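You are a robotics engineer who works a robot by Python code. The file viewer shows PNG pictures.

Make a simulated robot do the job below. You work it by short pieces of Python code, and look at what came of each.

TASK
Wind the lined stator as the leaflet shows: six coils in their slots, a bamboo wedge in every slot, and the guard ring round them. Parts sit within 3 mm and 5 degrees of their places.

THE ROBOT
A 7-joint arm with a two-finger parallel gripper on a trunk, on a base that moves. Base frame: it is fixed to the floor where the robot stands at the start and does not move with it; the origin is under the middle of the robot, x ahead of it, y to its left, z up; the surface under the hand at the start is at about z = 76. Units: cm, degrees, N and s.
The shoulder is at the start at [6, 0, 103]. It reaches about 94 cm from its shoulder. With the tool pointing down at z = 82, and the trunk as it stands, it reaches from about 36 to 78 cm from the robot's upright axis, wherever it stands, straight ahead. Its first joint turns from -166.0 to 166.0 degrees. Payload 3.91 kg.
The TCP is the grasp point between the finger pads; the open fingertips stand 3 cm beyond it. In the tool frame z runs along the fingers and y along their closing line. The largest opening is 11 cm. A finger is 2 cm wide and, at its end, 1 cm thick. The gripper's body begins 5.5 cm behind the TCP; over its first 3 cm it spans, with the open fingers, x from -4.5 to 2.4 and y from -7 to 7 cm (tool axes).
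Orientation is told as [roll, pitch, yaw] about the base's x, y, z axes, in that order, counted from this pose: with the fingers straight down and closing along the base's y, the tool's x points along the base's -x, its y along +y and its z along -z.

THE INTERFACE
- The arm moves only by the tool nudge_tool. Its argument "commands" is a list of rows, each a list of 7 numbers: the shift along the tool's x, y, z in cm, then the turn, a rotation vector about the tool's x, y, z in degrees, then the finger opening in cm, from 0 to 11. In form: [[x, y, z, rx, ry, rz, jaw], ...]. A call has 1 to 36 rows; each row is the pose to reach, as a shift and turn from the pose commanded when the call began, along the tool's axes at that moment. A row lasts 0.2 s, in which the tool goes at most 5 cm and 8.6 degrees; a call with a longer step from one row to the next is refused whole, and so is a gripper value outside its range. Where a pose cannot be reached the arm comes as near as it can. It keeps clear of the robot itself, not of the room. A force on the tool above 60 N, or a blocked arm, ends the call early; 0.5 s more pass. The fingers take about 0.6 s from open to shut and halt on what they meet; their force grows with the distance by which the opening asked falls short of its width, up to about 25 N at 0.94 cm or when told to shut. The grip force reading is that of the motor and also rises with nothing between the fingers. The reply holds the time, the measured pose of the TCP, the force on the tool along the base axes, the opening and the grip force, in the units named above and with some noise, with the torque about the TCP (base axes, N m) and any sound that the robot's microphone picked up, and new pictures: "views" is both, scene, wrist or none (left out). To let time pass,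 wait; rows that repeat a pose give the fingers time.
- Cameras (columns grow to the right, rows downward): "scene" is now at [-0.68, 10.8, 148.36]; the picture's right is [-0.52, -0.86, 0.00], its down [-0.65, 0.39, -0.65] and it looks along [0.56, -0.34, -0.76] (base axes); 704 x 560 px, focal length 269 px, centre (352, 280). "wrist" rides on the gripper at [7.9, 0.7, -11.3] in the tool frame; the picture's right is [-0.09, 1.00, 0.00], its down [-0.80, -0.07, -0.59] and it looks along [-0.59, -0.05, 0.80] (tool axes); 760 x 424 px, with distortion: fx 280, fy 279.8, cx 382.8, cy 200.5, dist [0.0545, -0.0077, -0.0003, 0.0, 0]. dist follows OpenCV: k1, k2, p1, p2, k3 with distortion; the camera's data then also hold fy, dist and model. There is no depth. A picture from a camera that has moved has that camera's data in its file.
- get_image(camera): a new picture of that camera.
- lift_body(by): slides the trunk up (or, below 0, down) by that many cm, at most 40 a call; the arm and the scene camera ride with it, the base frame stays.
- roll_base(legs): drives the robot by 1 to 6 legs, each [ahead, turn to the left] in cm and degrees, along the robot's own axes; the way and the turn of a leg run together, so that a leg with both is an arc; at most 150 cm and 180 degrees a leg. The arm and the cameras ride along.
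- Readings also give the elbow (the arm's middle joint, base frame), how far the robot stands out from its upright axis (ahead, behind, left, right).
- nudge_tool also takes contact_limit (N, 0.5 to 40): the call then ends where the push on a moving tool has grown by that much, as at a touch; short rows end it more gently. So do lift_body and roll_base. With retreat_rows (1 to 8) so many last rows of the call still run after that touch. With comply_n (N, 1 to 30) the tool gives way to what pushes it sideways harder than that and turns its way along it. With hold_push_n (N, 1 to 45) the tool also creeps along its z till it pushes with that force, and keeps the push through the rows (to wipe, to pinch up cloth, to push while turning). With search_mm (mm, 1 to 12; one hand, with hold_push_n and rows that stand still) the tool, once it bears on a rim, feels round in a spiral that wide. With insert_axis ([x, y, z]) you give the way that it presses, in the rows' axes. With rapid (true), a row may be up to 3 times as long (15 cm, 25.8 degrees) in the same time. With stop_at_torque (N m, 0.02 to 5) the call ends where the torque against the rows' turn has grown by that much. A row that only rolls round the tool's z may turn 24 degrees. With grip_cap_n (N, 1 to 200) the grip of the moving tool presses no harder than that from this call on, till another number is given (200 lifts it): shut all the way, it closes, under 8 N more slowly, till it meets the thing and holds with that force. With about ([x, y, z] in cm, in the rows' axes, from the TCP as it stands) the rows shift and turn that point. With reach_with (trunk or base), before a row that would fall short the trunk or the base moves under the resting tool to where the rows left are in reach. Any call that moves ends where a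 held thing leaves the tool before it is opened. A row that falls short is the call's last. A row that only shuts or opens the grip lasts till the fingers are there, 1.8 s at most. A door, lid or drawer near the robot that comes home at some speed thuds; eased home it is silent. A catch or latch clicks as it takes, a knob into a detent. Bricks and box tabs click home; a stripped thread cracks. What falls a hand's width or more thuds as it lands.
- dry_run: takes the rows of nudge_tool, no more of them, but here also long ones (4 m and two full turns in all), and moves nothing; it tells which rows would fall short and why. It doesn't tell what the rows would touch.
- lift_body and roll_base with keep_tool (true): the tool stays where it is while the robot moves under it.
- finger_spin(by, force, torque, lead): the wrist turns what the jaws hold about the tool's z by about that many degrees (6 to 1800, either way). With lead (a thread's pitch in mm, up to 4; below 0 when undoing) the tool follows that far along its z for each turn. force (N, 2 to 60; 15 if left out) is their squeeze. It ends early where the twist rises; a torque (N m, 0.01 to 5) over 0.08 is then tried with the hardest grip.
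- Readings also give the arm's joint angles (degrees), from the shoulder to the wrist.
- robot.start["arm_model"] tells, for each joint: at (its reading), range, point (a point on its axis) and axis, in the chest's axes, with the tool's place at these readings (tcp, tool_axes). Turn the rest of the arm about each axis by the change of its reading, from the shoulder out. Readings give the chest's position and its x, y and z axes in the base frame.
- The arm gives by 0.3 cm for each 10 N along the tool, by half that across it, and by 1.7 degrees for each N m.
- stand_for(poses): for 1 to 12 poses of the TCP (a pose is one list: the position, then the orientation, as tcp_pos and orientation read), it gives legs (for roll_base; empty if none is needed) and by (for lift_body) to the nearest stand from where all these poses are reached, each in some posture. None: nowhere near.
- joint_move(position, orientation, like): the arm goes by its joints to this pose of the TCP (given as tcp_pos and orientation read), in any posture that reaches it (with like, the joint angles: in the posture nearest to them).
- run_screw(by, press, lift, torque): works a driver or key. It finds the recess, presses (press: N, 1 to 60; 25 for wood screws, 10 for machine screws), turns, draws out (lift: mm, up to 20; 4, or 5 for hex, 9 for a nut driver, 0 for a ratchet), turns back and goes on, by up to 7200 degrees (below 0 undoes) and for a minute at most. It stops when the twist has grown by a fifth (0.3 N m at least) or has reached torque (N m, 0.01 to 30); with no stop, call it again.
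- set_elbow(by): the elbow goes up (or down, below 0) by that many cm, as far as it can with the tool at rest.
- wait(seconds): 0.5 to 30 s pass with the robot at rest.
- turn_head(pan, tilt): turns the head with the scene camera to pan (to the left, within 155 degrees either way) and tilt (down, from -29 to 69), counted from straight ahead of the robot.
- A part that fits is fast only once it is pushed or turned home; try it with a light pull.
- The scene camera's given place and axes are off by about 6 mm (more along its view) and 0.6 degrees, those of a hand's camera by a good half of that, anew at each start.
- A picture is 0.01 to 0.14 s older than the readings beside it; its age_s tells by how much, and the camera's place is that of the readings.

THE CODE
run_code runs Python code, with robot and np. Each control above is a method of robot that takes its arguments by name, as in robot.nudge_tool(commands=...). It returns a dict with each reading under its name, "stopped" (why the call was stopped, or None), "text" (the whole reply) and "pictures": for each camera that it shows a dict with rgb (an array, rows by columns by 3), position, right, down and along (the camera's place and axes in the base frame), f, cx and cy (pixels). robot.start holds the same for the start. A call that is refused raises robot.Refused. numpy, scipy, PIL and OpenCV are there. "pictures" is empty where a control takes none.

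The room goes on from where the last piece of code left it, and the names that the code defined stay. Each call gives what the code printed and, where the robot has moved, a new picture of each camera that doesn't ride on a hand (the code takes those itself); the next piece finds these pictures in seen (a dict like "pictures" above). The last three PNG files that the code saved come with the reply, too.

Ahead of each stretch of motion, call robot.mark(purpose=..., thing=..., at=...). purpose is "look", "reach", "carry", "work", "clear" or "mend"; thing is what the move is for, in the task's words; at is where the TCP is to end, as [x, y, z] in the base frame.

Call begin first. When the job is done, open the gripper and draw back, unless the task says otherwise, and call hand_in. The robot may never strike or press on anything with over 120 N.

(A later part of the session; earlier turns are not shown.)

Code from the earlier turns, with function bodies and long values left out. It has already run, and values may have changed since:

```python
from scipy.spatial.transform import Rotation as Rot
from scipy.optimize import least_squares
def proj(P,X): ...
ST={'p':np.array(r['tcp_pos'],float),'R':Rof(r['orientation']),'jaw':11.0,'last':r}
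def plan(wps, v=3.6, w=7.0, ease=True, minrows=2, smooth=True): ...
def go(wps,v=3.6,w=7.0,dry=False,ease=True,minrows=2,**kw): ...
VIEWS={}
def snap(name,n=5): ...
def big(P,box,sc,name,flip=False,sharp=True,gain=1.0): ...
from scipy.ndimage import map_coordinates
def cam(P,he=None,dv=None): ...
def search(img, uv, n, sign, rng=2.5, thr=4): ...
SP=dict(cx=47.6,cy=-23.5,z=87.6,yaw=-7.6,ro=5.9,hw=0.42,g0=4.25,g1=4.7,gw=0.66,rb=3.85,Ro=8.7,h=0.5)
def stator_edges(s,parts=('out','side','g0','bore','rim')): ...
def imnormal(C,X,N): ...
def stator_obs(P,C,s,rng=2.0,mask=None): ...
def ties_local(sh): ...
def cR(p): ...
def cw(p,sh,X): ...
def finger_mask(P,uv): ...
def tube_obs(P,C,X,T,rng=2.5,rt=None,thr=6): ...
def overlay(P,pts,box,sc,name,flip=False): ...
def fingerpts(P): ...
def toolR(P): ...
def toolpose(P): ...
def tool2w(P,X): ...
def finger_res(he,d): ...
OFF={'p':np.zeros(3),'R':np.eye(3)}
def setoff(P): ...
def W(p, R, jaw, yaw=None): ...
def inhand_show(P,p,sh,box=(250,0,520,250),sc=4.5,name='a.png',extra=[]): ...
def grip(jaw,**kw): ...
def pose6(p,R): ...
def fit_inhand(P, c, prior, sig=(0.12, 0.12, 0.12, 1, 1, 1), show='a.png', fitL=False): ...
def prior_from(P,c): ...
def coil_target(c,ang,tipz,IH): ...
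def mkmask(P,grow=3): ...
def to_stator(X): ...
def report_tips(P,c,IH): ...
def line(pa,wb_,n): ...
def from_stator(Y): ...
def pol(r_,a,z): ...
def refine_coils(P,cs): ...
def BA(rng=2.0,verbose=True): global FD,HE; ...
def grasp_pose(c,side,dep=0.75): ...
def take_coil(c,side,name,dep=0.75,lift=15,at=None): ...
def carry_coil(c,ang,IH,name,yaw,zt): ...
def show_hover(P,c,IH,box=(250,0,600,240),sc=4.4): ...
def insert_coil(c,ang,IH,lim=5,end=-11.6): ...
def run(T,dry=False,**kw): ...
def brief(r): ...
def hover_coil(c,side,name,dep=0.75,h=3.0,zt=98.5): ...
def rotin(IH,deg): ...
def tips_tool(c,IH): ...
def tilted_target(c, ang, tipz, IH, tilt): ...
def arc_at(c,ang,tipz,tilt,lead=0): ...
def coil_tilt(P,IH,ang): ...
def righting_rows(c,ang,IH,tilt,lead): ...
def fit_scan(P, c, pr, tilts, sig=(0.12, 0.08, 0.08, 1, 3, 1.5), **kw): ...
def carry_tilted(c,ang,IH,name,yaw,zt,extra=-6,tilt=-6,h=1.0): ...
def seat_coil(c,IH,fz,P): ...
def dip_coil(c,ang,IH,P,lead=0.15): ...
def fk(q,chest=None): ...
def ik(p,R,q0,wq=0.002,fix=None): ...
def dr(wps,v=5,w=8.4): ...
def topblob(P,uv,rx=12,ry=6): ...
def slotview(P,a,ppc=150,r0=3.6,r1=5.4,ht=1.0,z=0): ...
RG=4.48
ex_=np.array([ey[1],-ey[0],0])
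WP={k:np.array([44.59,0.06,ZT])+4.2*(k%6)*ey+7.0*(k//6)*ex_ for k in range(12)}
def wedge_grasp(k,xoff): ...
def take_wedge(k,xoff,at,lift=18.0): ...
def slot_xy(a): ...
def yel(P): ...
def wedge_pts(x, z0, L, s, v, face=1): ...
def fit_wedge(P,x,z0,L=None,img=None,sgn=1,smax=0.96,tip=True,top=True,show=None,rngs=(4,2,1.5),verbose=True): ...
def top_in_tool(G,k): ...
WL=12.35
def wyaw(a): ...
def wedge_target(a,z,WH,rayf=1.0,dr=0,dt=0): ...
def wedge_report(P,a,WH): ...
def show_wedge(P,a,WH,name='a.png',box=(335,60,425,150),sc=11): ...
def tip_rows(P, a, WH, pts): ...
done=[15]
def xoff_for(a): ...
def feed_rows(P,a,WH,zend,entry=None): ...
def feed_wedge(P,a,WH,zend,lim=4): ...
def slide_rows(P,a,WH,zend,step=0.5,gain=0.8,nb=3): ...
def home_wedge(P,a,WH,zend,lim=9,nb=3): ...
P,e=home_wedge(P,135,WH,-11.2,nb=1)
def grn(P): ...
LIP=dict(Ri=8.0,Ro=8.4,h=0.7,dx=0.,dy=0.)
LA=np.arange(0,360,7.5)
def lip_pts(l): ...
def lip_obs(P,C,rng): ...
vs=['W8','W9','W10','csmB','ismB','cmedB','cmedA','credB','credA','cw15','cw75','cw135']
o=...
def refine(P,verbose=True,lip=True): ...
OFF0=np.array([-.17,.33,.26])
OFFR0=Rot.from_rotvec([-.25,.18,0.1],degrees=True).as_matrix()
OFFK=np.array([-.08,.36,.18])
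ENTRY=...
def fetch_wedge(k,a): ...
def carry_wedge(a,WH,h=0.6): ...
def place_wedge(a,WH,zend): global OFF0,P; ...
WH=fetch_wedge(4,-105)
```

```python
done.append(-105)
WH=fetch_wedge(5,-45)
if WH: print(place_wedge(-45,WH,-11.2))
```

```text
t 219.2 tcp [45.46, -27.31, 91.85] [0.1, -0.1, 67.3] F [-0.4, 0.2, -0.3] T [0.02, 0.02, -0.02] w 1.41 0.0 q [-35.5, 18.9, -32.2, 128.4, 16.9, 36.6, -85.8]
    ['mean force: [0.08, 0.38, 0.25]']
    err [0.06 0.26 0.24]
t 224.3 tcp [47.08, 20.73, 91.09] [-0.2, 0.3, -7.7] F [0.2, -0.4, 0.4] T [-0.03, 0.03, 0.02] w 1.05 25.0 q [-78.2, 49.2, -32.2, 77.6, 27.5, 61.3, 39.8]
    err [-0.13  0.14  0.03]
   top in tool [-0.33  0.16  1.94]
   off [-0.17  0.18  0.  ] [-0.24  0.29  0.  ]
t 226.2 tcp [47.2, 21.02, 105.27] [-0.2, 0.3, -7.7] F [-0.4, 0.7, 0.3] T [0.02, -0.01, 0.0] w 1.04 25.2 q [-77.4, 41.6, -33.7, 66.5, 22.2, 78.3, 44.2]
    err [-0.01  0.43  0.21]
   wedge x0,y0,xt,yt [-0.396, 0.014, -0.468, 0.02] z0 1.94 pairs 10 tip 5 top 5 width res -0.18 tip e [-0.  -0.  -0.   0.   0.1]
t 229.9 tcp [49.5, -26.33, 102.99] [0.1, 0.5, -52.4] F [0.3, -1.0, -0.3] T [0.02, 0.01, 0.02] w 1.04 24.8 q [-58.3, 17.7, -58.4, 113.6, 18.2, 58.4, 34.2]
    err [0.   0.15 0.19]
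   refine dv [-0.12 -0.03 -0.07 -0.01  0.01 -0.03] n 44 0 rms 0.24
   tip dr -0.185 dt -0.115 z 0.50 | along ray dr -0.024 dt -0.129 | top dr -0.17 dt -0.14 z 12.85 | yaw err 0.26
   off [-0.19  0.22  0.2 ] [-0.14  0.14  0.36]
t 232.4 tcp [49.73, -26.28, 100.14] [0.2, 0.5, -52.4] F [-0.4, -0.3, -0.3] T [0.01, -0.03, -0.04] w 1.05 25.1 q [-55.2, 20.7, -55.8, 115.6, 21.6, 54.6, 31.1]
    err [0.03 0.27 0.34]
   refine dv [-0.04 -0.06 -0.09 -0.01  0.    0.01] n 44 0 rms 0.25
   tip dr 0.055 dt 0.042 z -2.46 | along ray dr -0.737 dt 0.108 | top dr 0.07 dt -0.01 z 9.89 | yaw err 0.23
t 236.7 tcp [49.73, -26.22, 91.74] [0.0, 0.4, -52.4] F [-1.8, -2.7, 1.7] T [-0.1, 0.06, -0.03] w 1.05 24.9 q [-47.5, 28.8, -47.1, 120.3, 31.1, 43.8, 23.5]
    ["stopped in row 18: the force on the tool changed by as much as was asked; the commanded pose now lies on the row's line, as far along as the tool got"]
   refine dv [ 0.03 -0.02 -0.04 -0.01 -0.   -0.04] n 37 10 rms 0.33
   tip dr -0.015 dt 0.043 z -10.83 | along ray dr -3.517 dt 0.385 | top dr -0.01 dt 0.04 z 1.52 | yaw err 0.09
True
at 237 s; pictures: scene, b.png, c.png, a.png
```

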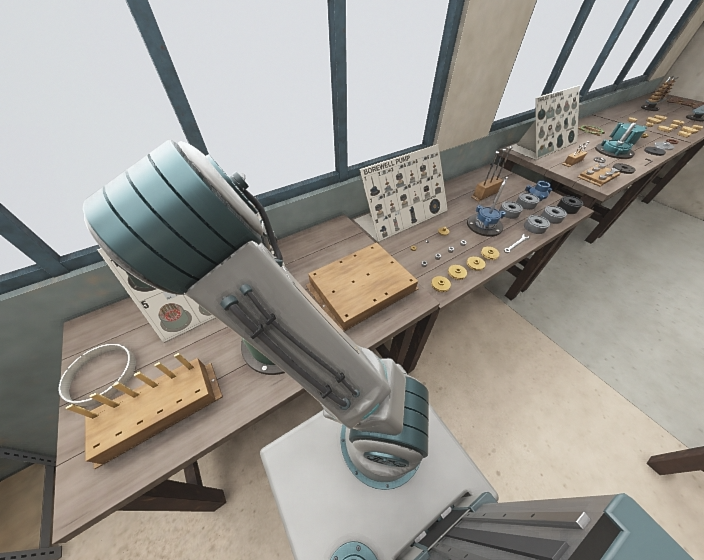

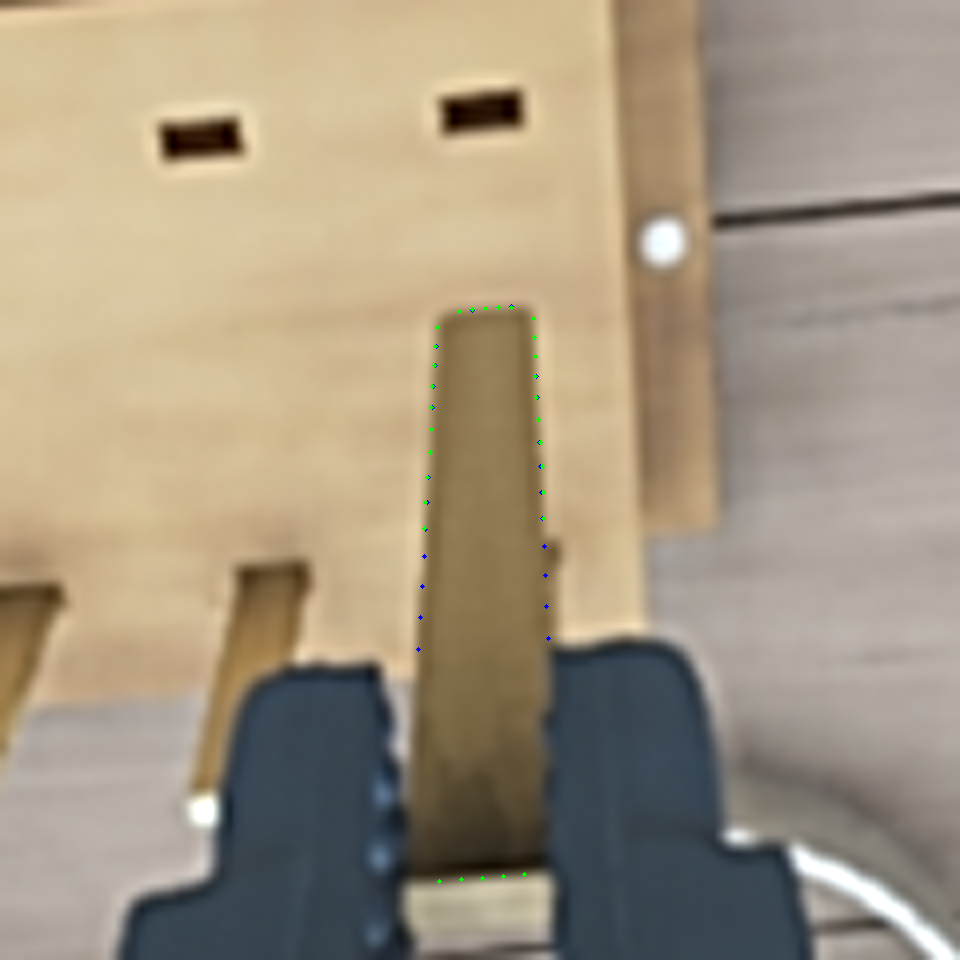

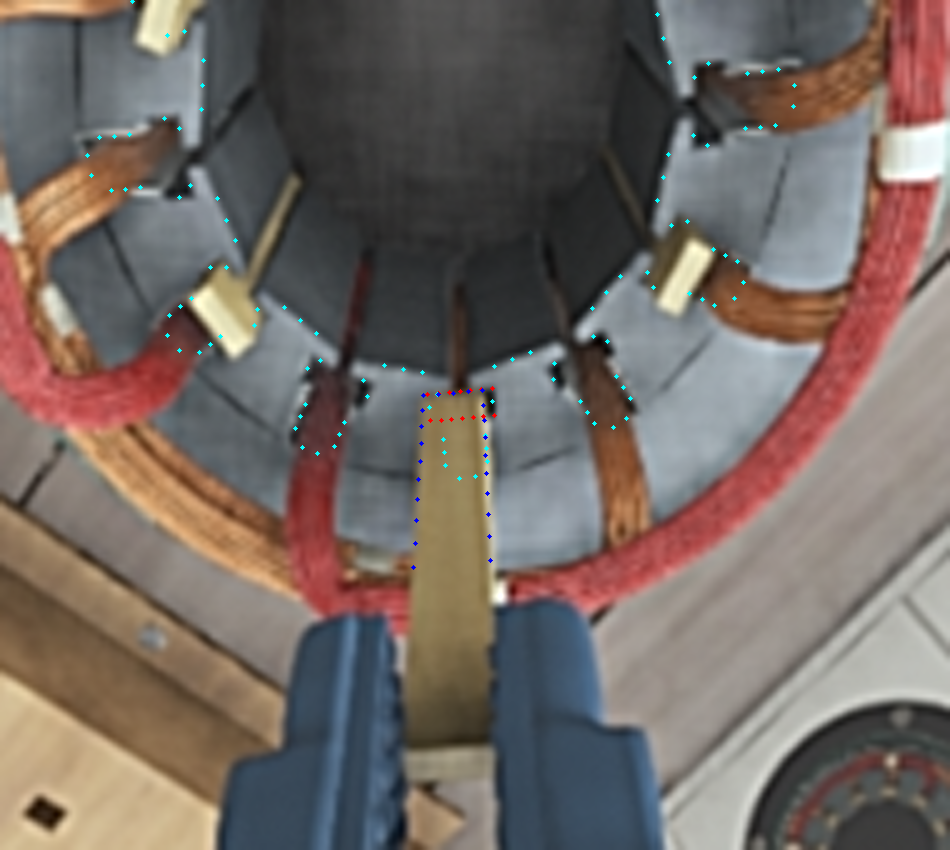

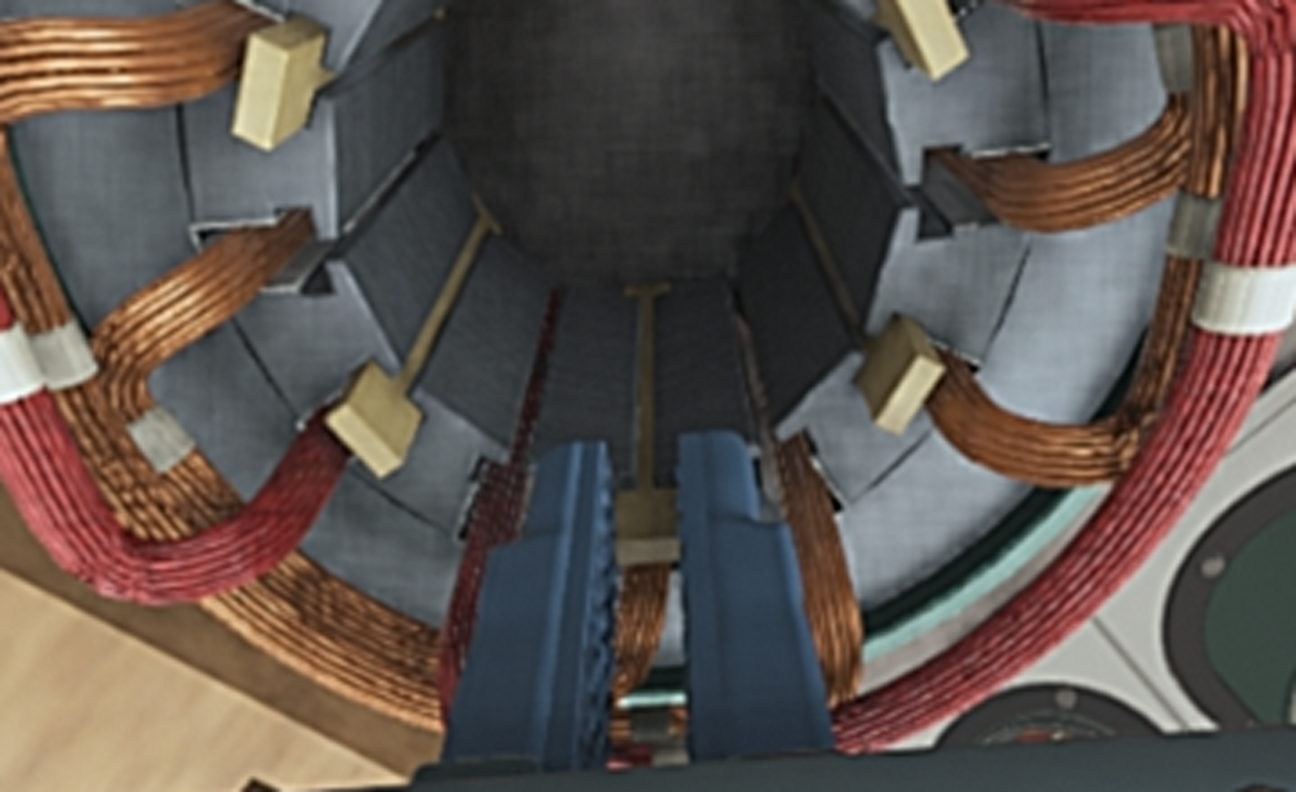

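```python
done.append(-45);DEP=0.75;OFFK=np.array([-.13,.3,.15])
def zend_for(WH): return 1.72+(3-WH['z0'])-WL
def wedge_top_z(P,a):
    # height of a wedge's top face, from the edge of its bright top face
    c,s=np.cos(np.radians(a)),np.sin(np.radians(a));best=[]
    for z in np.arange(1.0,3.2,.02):
        g=np.array([(r_,t_) for r_ in np.linspace(RG-.15,RG+.15,4) for t_ in np.linspace(-.42,.42,6)]);o=np.array([(r_,t_) for r_ in(RG-.33,RG+.33) for t_ in np.linspace(-.42,.42,6)])
        f=lambda g:map_coordinates(P['f32'][...,1]+0.7*(P['f32'][...,1]-P['f32'][...,2]),proj(cam(P),from_stator(np.c_[g[:,0]*c-g[:,1]*s,g[:,0]*s+g[:,1]*c,0*g[:,0]+z])).T[::-1],order=1).mean()
        best.append((f(g)-f(o),z))
    return max(best)
def release_check(a):
    robot.mark(purpose='clear',thing='bamboo wedge',at=ST['p'].tolist())
    run(np.array([[*ST['p'],*ST['o'],1.45]]));Q=snap('rel%d'%a,6);Q['dv']=P['dv'].copy();refine(Q)
    print('   top heights',{b:np.round(wedge_top_z(Q,b),2).tolist() for b in [a]+done});big(Q,(200,30,560,250),3.6,'a.png');return Q
WH=fetch_wedge(6,-15)
if WH and place_wedge(-15,WH,zend_for(WH)): Q=release_check(-15)
```

```text
t 237.3 tcp [49.9, -26.14, 91.68] [-0.1, 0.4, -52.4] F [-0.5, 0.0, 0.6] T [0.01, -0.02, 0.01] w 1.4 0.1 q [-47.5, 29.0, -47.0, 120.2, 31.1, 43.9, 23.6]
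    ['mean force: [-0.68, -0.92, 1.0]']
    err [0.23 0.36 0.16]
t 241.2 tcp [51.26, -0.83, 91.33] [-0.2, -0.2, -7.7] F [-0.3, 0.1, -0.6] T [0.02, 0.0, -0.01] w 1.01 25.0 q [-64.2, 35.0, -32.9, 104.1, 24.5, 48.1, 17.6]
    err [-0.1   0.3   0.11]
   top in tool [-0.36 -0.13  2.31]
   off [-0.18  0.44  0.21] [-0.22 -0.15 -0.09]
t 243.0 tcp [51.36, -0.73, 105.3] [-0.2, -0.2, -7.7] F [-0.2, 0.1, 0.3] T [0.01, -0.03, 0.02] w 1.0 25.1 q [-68.2, 24.8, -38.2, 94.8, 16.3, 66.1, 24.0]
    err [-0.    0.4   0.08]
   wedge x0,y0,xt,yt [-0.492, -0.007, -0.414, -0.084] z0 2.31 pairs 14 tip 5 top 5 width res -0.18 tip e [-0.  0.  0.  0. -0.]
t 245.7 tcp [50.65, -24.3, 103.39] [0.2, -0.4, -22.8] F [0.3, 0.3, -0.4] T [0.01, 0.0, -0.03] w 1.0 24.9 q [-52.4, 16.1, -47.9, 111.3, 14.2, 58.0, 11.2]
    err [0.   0.49 0.19]
   refine dv [ 0.02 -0.11 -0.02 -0.01 -0.01  0.02] n 43 2 rms 0.20
   tip dr -0.224 dt 0.185 z 0.53 | along ray dr -0.048 dt 0.169 | top dr -0.24 dt 0.19 z 12.88 | yaw err -0.13
   off [-0.08  0.49  0.2 ] [-0.31  0.12 -0.03]
t 248.0 tcp [50.93, -24.7, 100.31] [0.1, -0.4, -22.7] F [-0.4, -0.6, 1.1] T [-0.01, -0.04, -0.02] w 1.0 25.0 q [-50.9, 19.6, -47.7, 113.6, 18.0, 53.8, 7.2]
    err [0.15 0.34 0.14]
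   refine dv [ 0.   -0.03 -0.02 -0.   -0.   -0.  ] n 42 6 rms 0.23
   tip dr 0.163 dt -0.102 z -2.63 | along ray dr -0.709 dt -0.024 | top dr 0.15 dt -0.09 z 9.72 | yaw err 0.01
t 251.5 tcp [50.88, -24.54, 93.11] [0.2, -0.6, -22.6] F [2.5, -1.0, 2.2] T [-0.08, -0.05, -0.02] w 1.0 25.0 q [-45.7, 26.2, -41.8, 118.2, 25.1, 43.9, 1.5]
    err [0.18 0.39 0.25]
   refine dv [-0.02  0.1   0.06 -0.    0.    0.01] n 45 4 rms 0.33
   tip dr 0.095 dt -0.020 z -9.80 | along ray dr -3.199 dt 0.298 | top dr 0.03 dt 0.02 z 2.55 | yaw err -0.04
t 252.5 tcp [50.9, -24.54, 93.04] [0.2, -0.5, -22.6] F [-0.3, -0.4, -0.4] T [-0.04, 0.0, 0.0] w 1.39 0.0 q [-45.6, 26.3, -41.8, 118.1, 25.2, 43.9, 1.4]
    ['mean force: [0.19, -0.3, 0.12]']
    err [0.2  0.39 0.18]
   refine dv [-0.02  0.1   0.05 -0.    0.    0.01] n 47 2 rms 0.32
   top heights {-15: [52.19, 1.5], 15: [70.74, 1.6], 75: [123.7, 1.46], 135: [-15.52, 1.66], -165: [73.71, 1.0], -105: [113.54, 1.52], -45: [56.81, 1.5]}
at 253 s; pictures: scene, b.png, c.png, a.png
```

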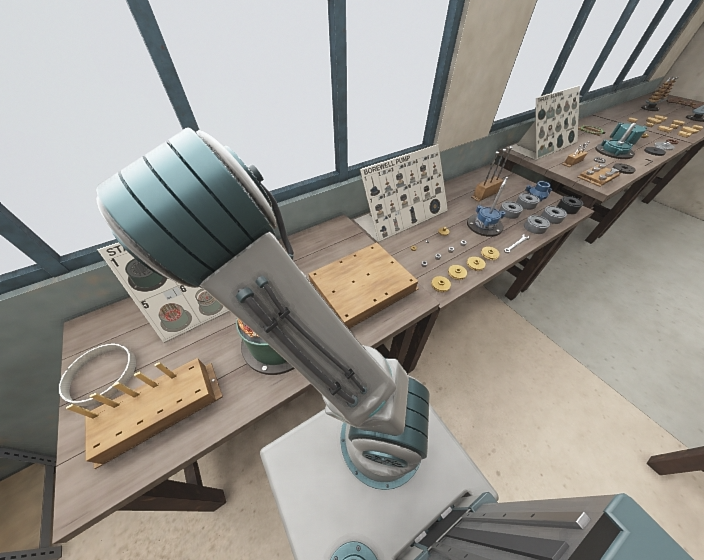

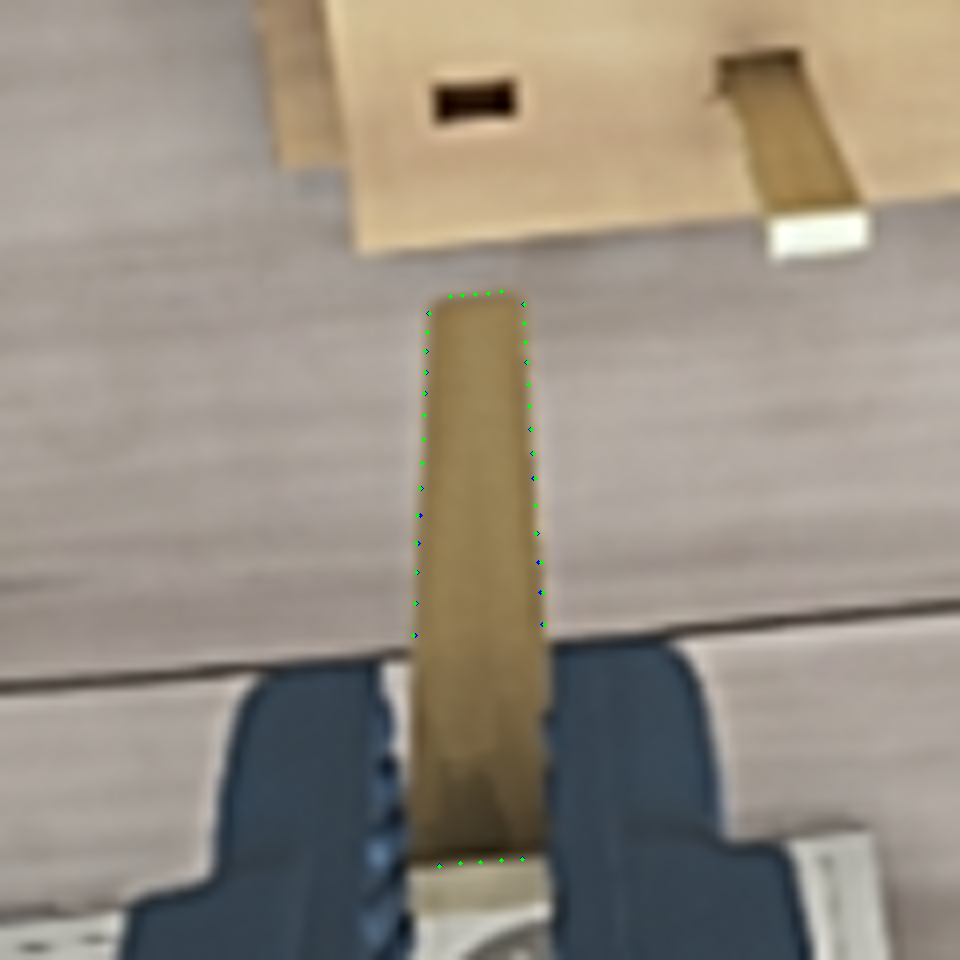

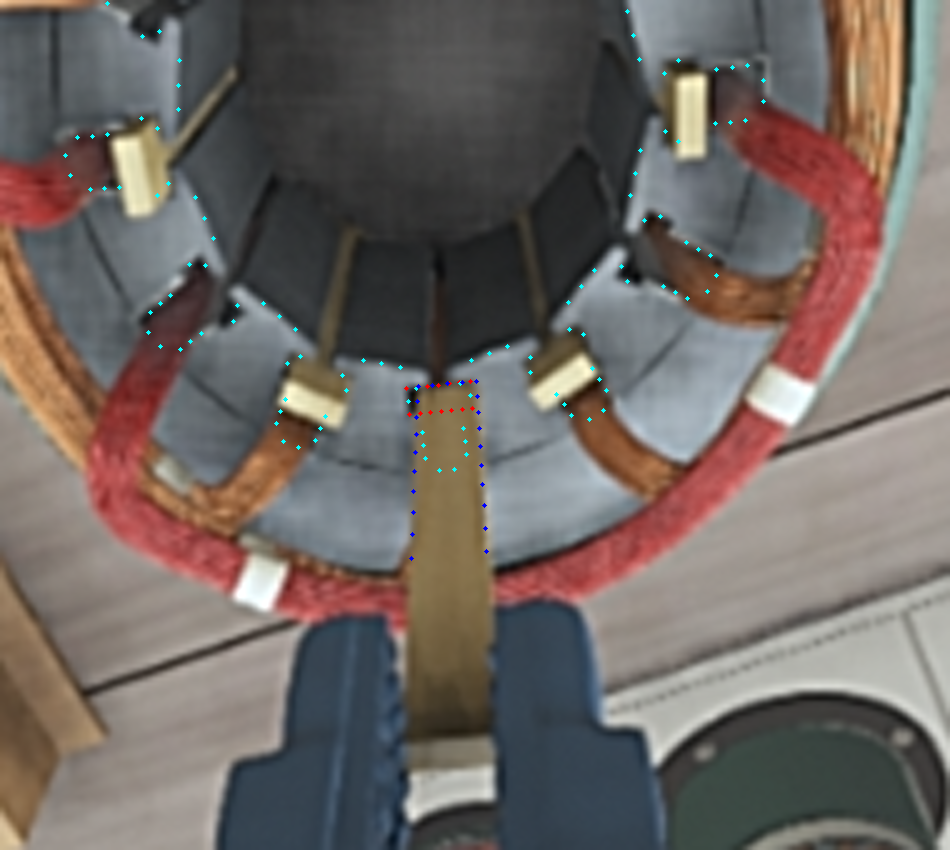

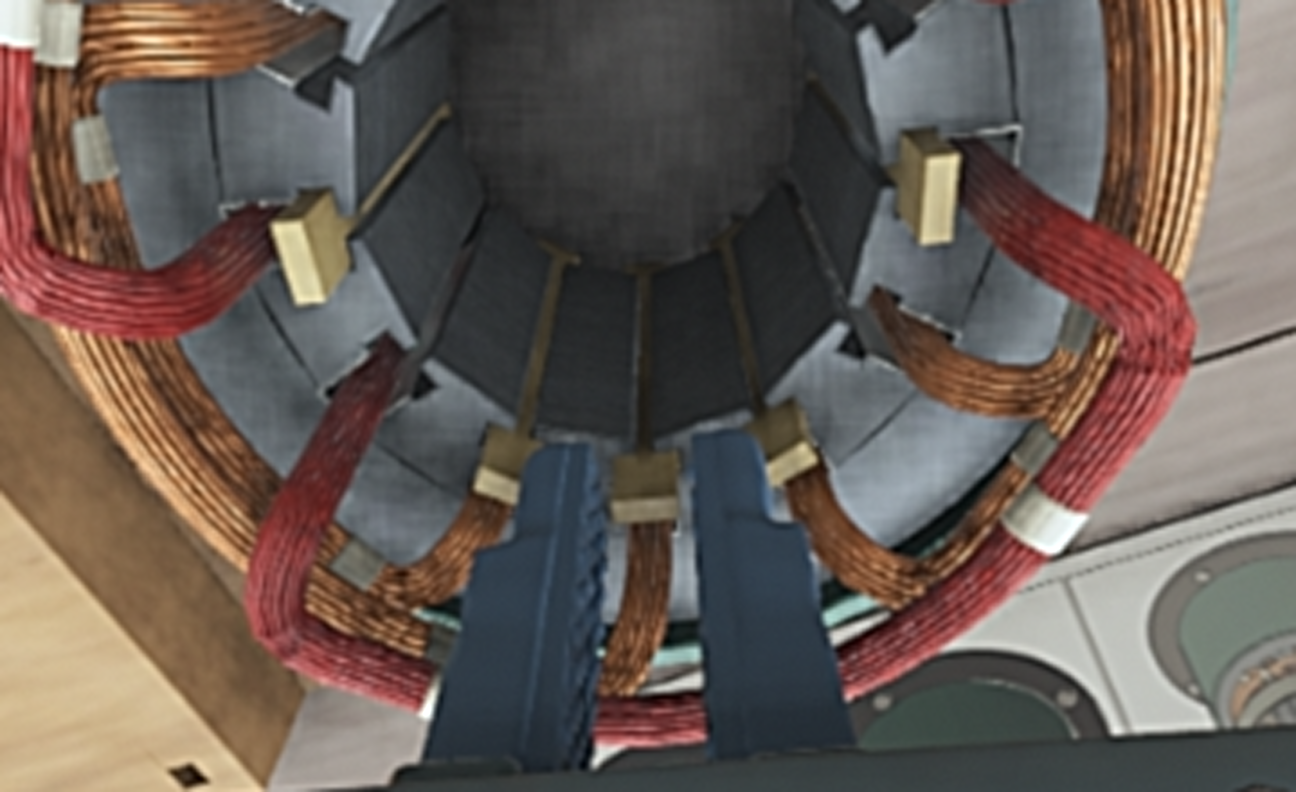

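```python
done.append(-15)
def place_wedge(a,WH,zend):
    global P,OFF0
    P,e=carry_wedge(a,WH);OFF0=0.7*OFF0+0.3*OFF['p'];inward=xoff_for(a)<0
    show_wedge(P,a,WH,name='c.png',box=(290,30,480,200),sc=4.5)
    if not inward: e[0]+=0.19
    if abs(e[:2]).max()>0.42 or abs(e[2]-.6)>.35: print('CHECK');return False
    r=run(tip_rows(P,a,WH,[(z,rf*(1 if inward else .4),0.15*e[0],0.15*e[1]) for z,rf,dr,dt in ENTRY]),contact_limit=4)
    P=snap('e%d'%a,5);refine(P);e=wedge_report(P,a,WH)
    if e[2]>-1.3: print('NOT IN');show_wedge(P,a,WH);return False
    P,e=home_wedge(P,a,WH,zend);return e[2]<max(zend,-10.9)+0.35
WH=fetch_wedge(7,45)
if WH and place_wedge(45,WH,zend_for(WH)): Q=release_check(45)
```

```text
t 256.4 tcp [51.86, 3.28, 91.15] [0.0, -0.1, -7.6] F [0.5, 0.5, -0.2] T [0.02, -0.01, 0.01] w 1.01 25.6 q [-65.8, 38.1, -31.7, 98.5, 24.7, 50.5, 21.6]
    err [-0.08  0.3  -0.05]
   top in tool [-0.27  0.03  2.23]
   off [-0.13  0.33  0.15] [-0.09 -0.17  0.06]
t 258.2 tcp [51.94, 3.25, 105.28] [0.0, -0.1, -7.6] F [-0.3, -0.6, 0.3] T [0.03, -0.02, 0.04] w 1.01 25.6 q [-68.8, 28.6, -36.6, 89.1, 17.8, 68.3, 27.0]
    err [0.   0.27 0.08]
   wedge x0,y0,xt,yt [-0.537, -0.012, -0.438, -0.05] z0 2.23 pairs 14 tip 5 top 5 width res -0.29 tip e [ 0.   0.1  0.  -0.   0. ]
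t 260.9 tcp [50.05, -20.68, 103.33] [0.4, -0.7, 37.2] F [-0.3, 0.0, -0.9] T [-0.02, -0.02, -0.01] w 1.01 25.1 q [-48.5, 13.8, -37.5, 112.1, 10.7, 57.0, -40.8]
    err [-0.05  0.44  0.19]
   refine dv [ 0.1  -0.03 -0.03 -0.   -0.01  0.02] n 43 6 rms 0.20
   tip dr -0.165 dt 0.067 z 0.43 | along ray dr -0.020 dt 0.054 | top dr -0.18 dt 0.03 z 12.78 | yaw err -0.17
   off [-0.09  0.38  0.08] [-0.07  0.22 -0.07]
t 263.4 tcp [50.22, -20.63, 100.35] [0.4, -0.6, 37.2] F [-0.1, 0.6, -0.6] T [0.0, 0.01, 0.0] w 1.01 24.9 q [-47.0, 16.6, -36.2, 114.0, 13.0, 52.9, -42.7]
    err [-0.04  0.44  0.15]
   refine dv [-0.11  0.08 -0.02  0.01  0.01  0.03] n 45 0 rms 0.25
   tip dr 0.068 dt -0.002 z -2.49 | along ray dr -0.775 dt 0.074 | top dr 0.02 dt -0.02 z 9.86 | yaw err -0.19
t 266.8 tcp [50.42, -20.75, 93.02] [0.3, -0.7, 37.3] F [2.6, 1.5, 1.2] T [0.05, -0.07, -0.02] w 1.01 25.2 q [-44.0, 23.9, -33.6, 118.5, 20.4, 42.6, -49.2]
    err [0.18 0.31 0.19]
   refine dv [-0.09 -0.01 -0.13  0.    0.    0.  ] n 43 8 rms 0.37
   tip dr 0.142 dt -0.033 z -9.79 | along ray dr -3.181 dt 0.258 | top dr 0.08 dt -0.06 z 2.56 | yaw err -0.10
t 267.3 tcp [50.39, -20.76, 92.98] [0.3, -0.7, 37.2] F [0.3, 0.1, 0.7] T [0.0, -0.01, 0.01] w 1.43 0.1 q [-44.0, 24.0, -33.5, 118.5, 20.4, 42.6, -49.2]
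    ['mean force: [1.04, 0.66, 0.72]']
    err [0.15 0.3  0.15]
   refine dv [-0.08 -0.01 -0.14 -0.    0.01  0.  ] n 43 8 rms 0.38
   top heights {45: [62.74, 1.52], 15: [58.5, 1.6], 75: [58.94, 1.54], 135: [121.39, 1.58], -165: [-16.92, 1.64], -105: [84.31, 1.18], -45: [141.6, 1.46], -15: [118.08, 1.56]}
at 267 s; pictures: scene, b.png, c.png, a.png
```

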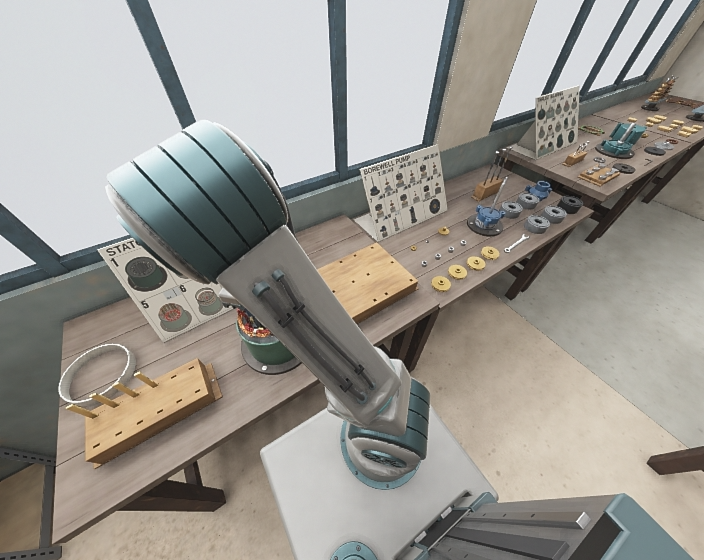

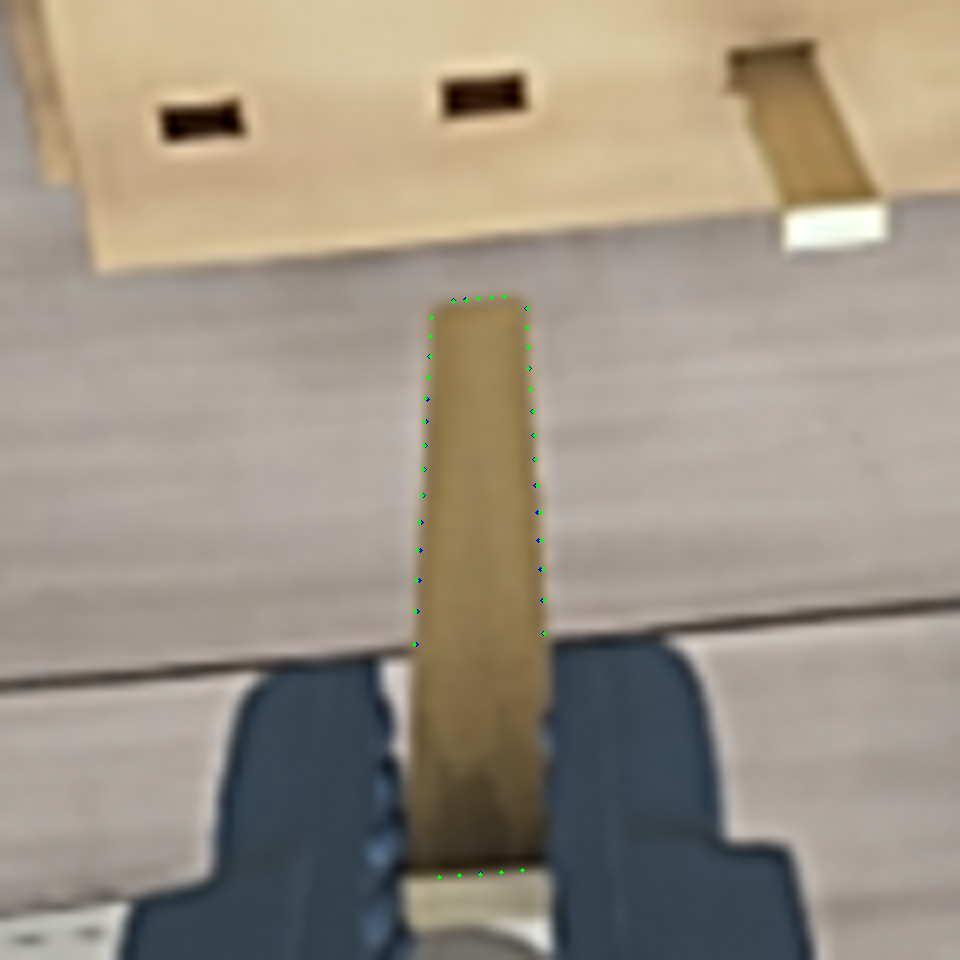

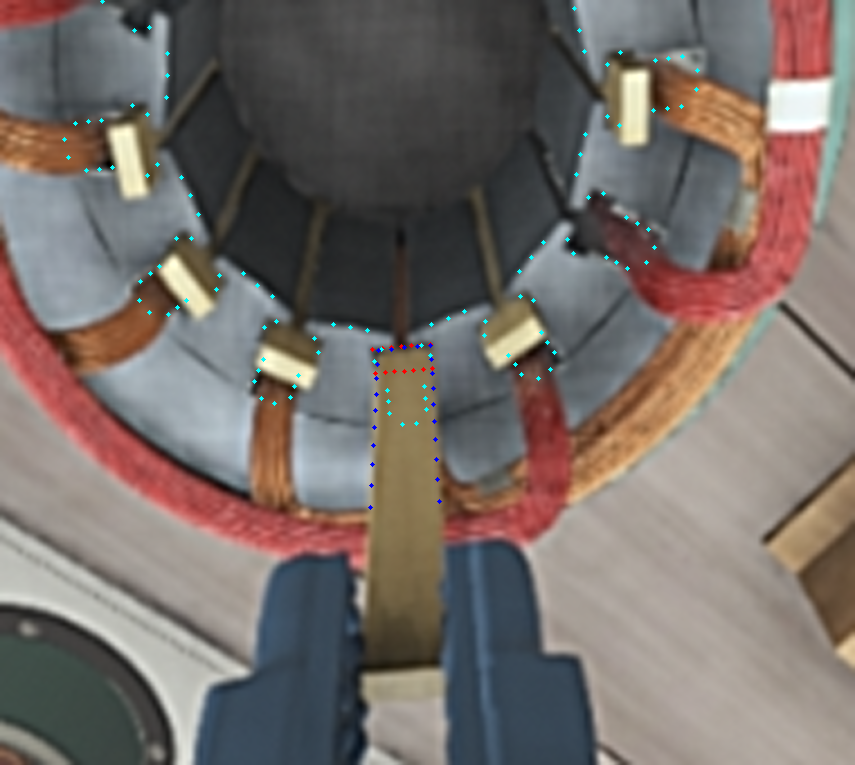

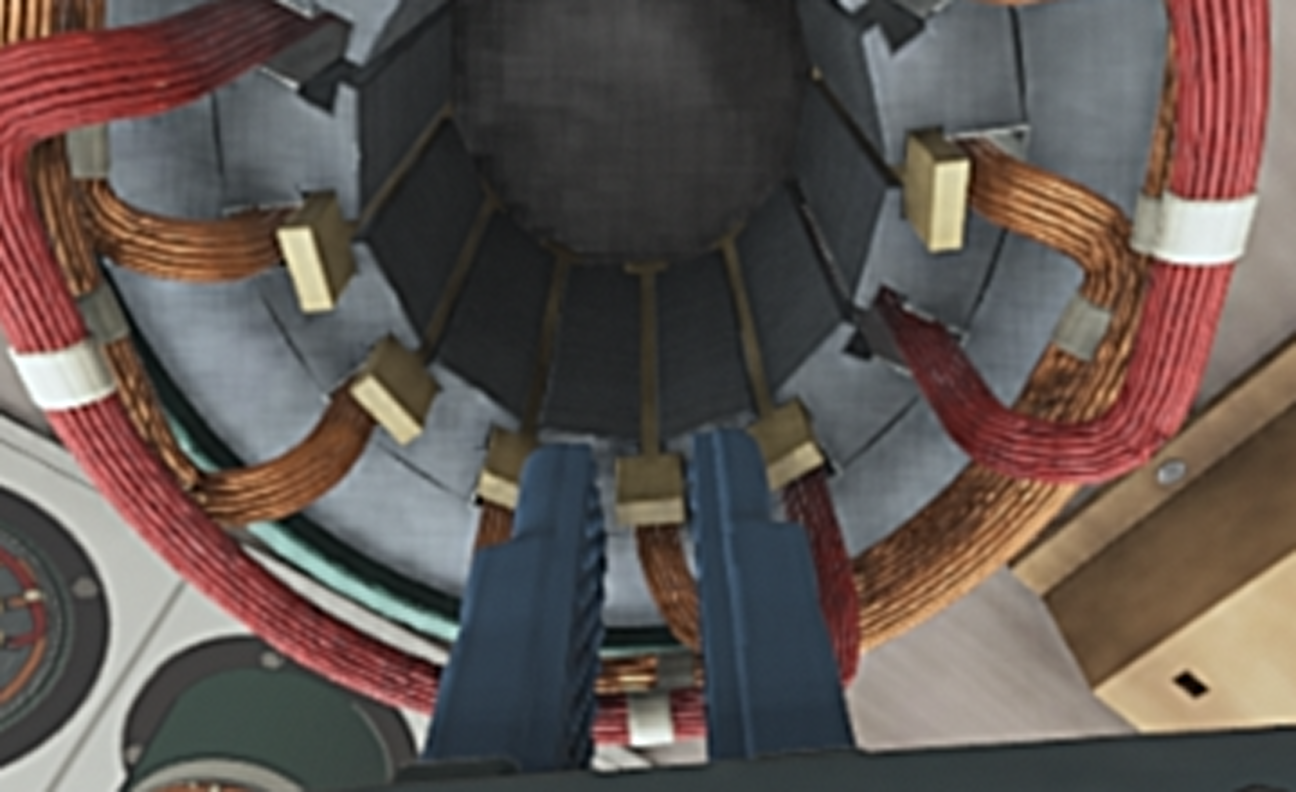

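```python
done.append(45)
for k in range(8,12): WP[k]=WP[k]+0.12*ex_
WH=fetch_wedge(8,105)
if WH and place_wedge(105,WH,zend_for(WH)): Q=release_check(105)
```

```text
t 271.5 tcp [53.06, 7.33, 91.23] [-0.3, 0.1, -7.4] F [-0.6, -0.3, 0.5] T [0.04, 0.04, 0.04] w 1.01 25.1 q [-70.1, 44.1, -36.8, 90.0, 29.8, 56.4, 22.0]
    err [-0.14  0.28  0.02]
   top in tool [ 0.45 -0.15  1.95]
   off [ 0.03  0.49 -0.13] [-0.25  0.19  0.11]
t 273.3 tcp [53.29, 7.34, 105.28] [-0.3, 0.1, -7.6] F [-0.5, 0.8, -0.1] T [0.0, -0.01, 0.0] w 1.0 25.4 q [-71.7, 35.3, -41.1, 80.2, 23.1, 73.4, 27.2]
    err [0.09 0.29 0.07]
   wedge x0,y0,xt,yt [0.395, -0.007, 0.394, -0.029] z0 1.95 pairs 14 tip 3 top 5 width res -0.16 tip e [ 0.   0.   0.  -0.1  0. ]
t 276.7 tcp [46.78, -19.17, 103.01] [0.0, 0.1, -82.6] F [0.3, -0.1, 0.3] T [0.02, 0.0, 0.0] w 1.0 25.2 q [-78.8, 17.0, -68.8, 117.7, 18.9, 57.4, 73.4]
    err [0.15 0.18 0.09]
   refine dv [-0.08  0.01  0.03  0.    0.01  0.01] n 17 38 rms 0.18
   tip dr -0.202 dt -0.029 z 0.46 | along ray dr -0.338 dt -0.015 | top dr -0.21 dt -0.02 z 12.81 | yaw err 0.02
   off [-0.05  0.16  0.06] [-0.21  0.15  0.12]
t 279.1 tcp [46.69, -18.86, 100.06] [0.0, 0.1, -82.6] F [0.0, -0.3, 0.7] T [-0.02, 0.01, 0.0] w 1.0 25.0 q [-75.5, 19.8, -65.4, 120.1, 22.5, 53.5, 70.7]
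    err [0.11 0.32 0.1 ]
   refine dv [ 0.   -0.05  0.03 -0.   -0.    0.02] n 20 40 rms 0.18
   tip dr 0.102 dt 0.029 z -2.41 | along ray dr 0.821 dt -0.050 | top dr 0.12 dt 0.02 z 9.94 | yaw err -0.09
t 282.5 tcp [46.72, -18.93, 92.92] [0.0, 0.1, -82.6] F [-0.1, -0.4, -0.2] T [-0.03, -0.02, -0.02] w 1.0 25.0 q [-66.7, 27.4, -56.6, 124.7, 33.4, 44.4, 61.2]
    err [0.11 0.34 0.14]
   refine dv [-0.02 -0.02 -0.02  0.    0.    0.  ] n 10 36 rms 0.22
   tip dr -0.004 dt 0.056 z -9.59 | along ray dr 2.845 dt -0.257 | top dr 0.00 dt 0.04 z 2.76 | yaw err 0.02
t 283.1 tcp [46.72, -18.91, 92.92] [0.0, 0.1, -82.6] F [-0.7, 0.9, 0.5] T [0.02, 0.02, 0.01] w 1.41 0.1 q [-66.7, 27.4, -56.6, 124.7, 33.4, 44.4, 61.3]
    ['mean force: [-0.2, 0.07, 0.18]']
    err [0.11 0.36 0.14]
   refine dv [-0.03 -0.02 -0.02  0.01 -0.    0.  ] n 7 36 rms 0.23
   top heights {105: [20.18, 1.6], 15: [106.46, 1.66], 75: [68.25, 1.66], 135: [40.06, 1.58], -165: [69.94, 1.62], -105: [0.79, 3.02], -45: [1.74, 3.18], -15: [48.97, 1.54], 45: [109.45, 1.74]}
at 283 s; pictures: scene, b.png, c.png, a.png
```

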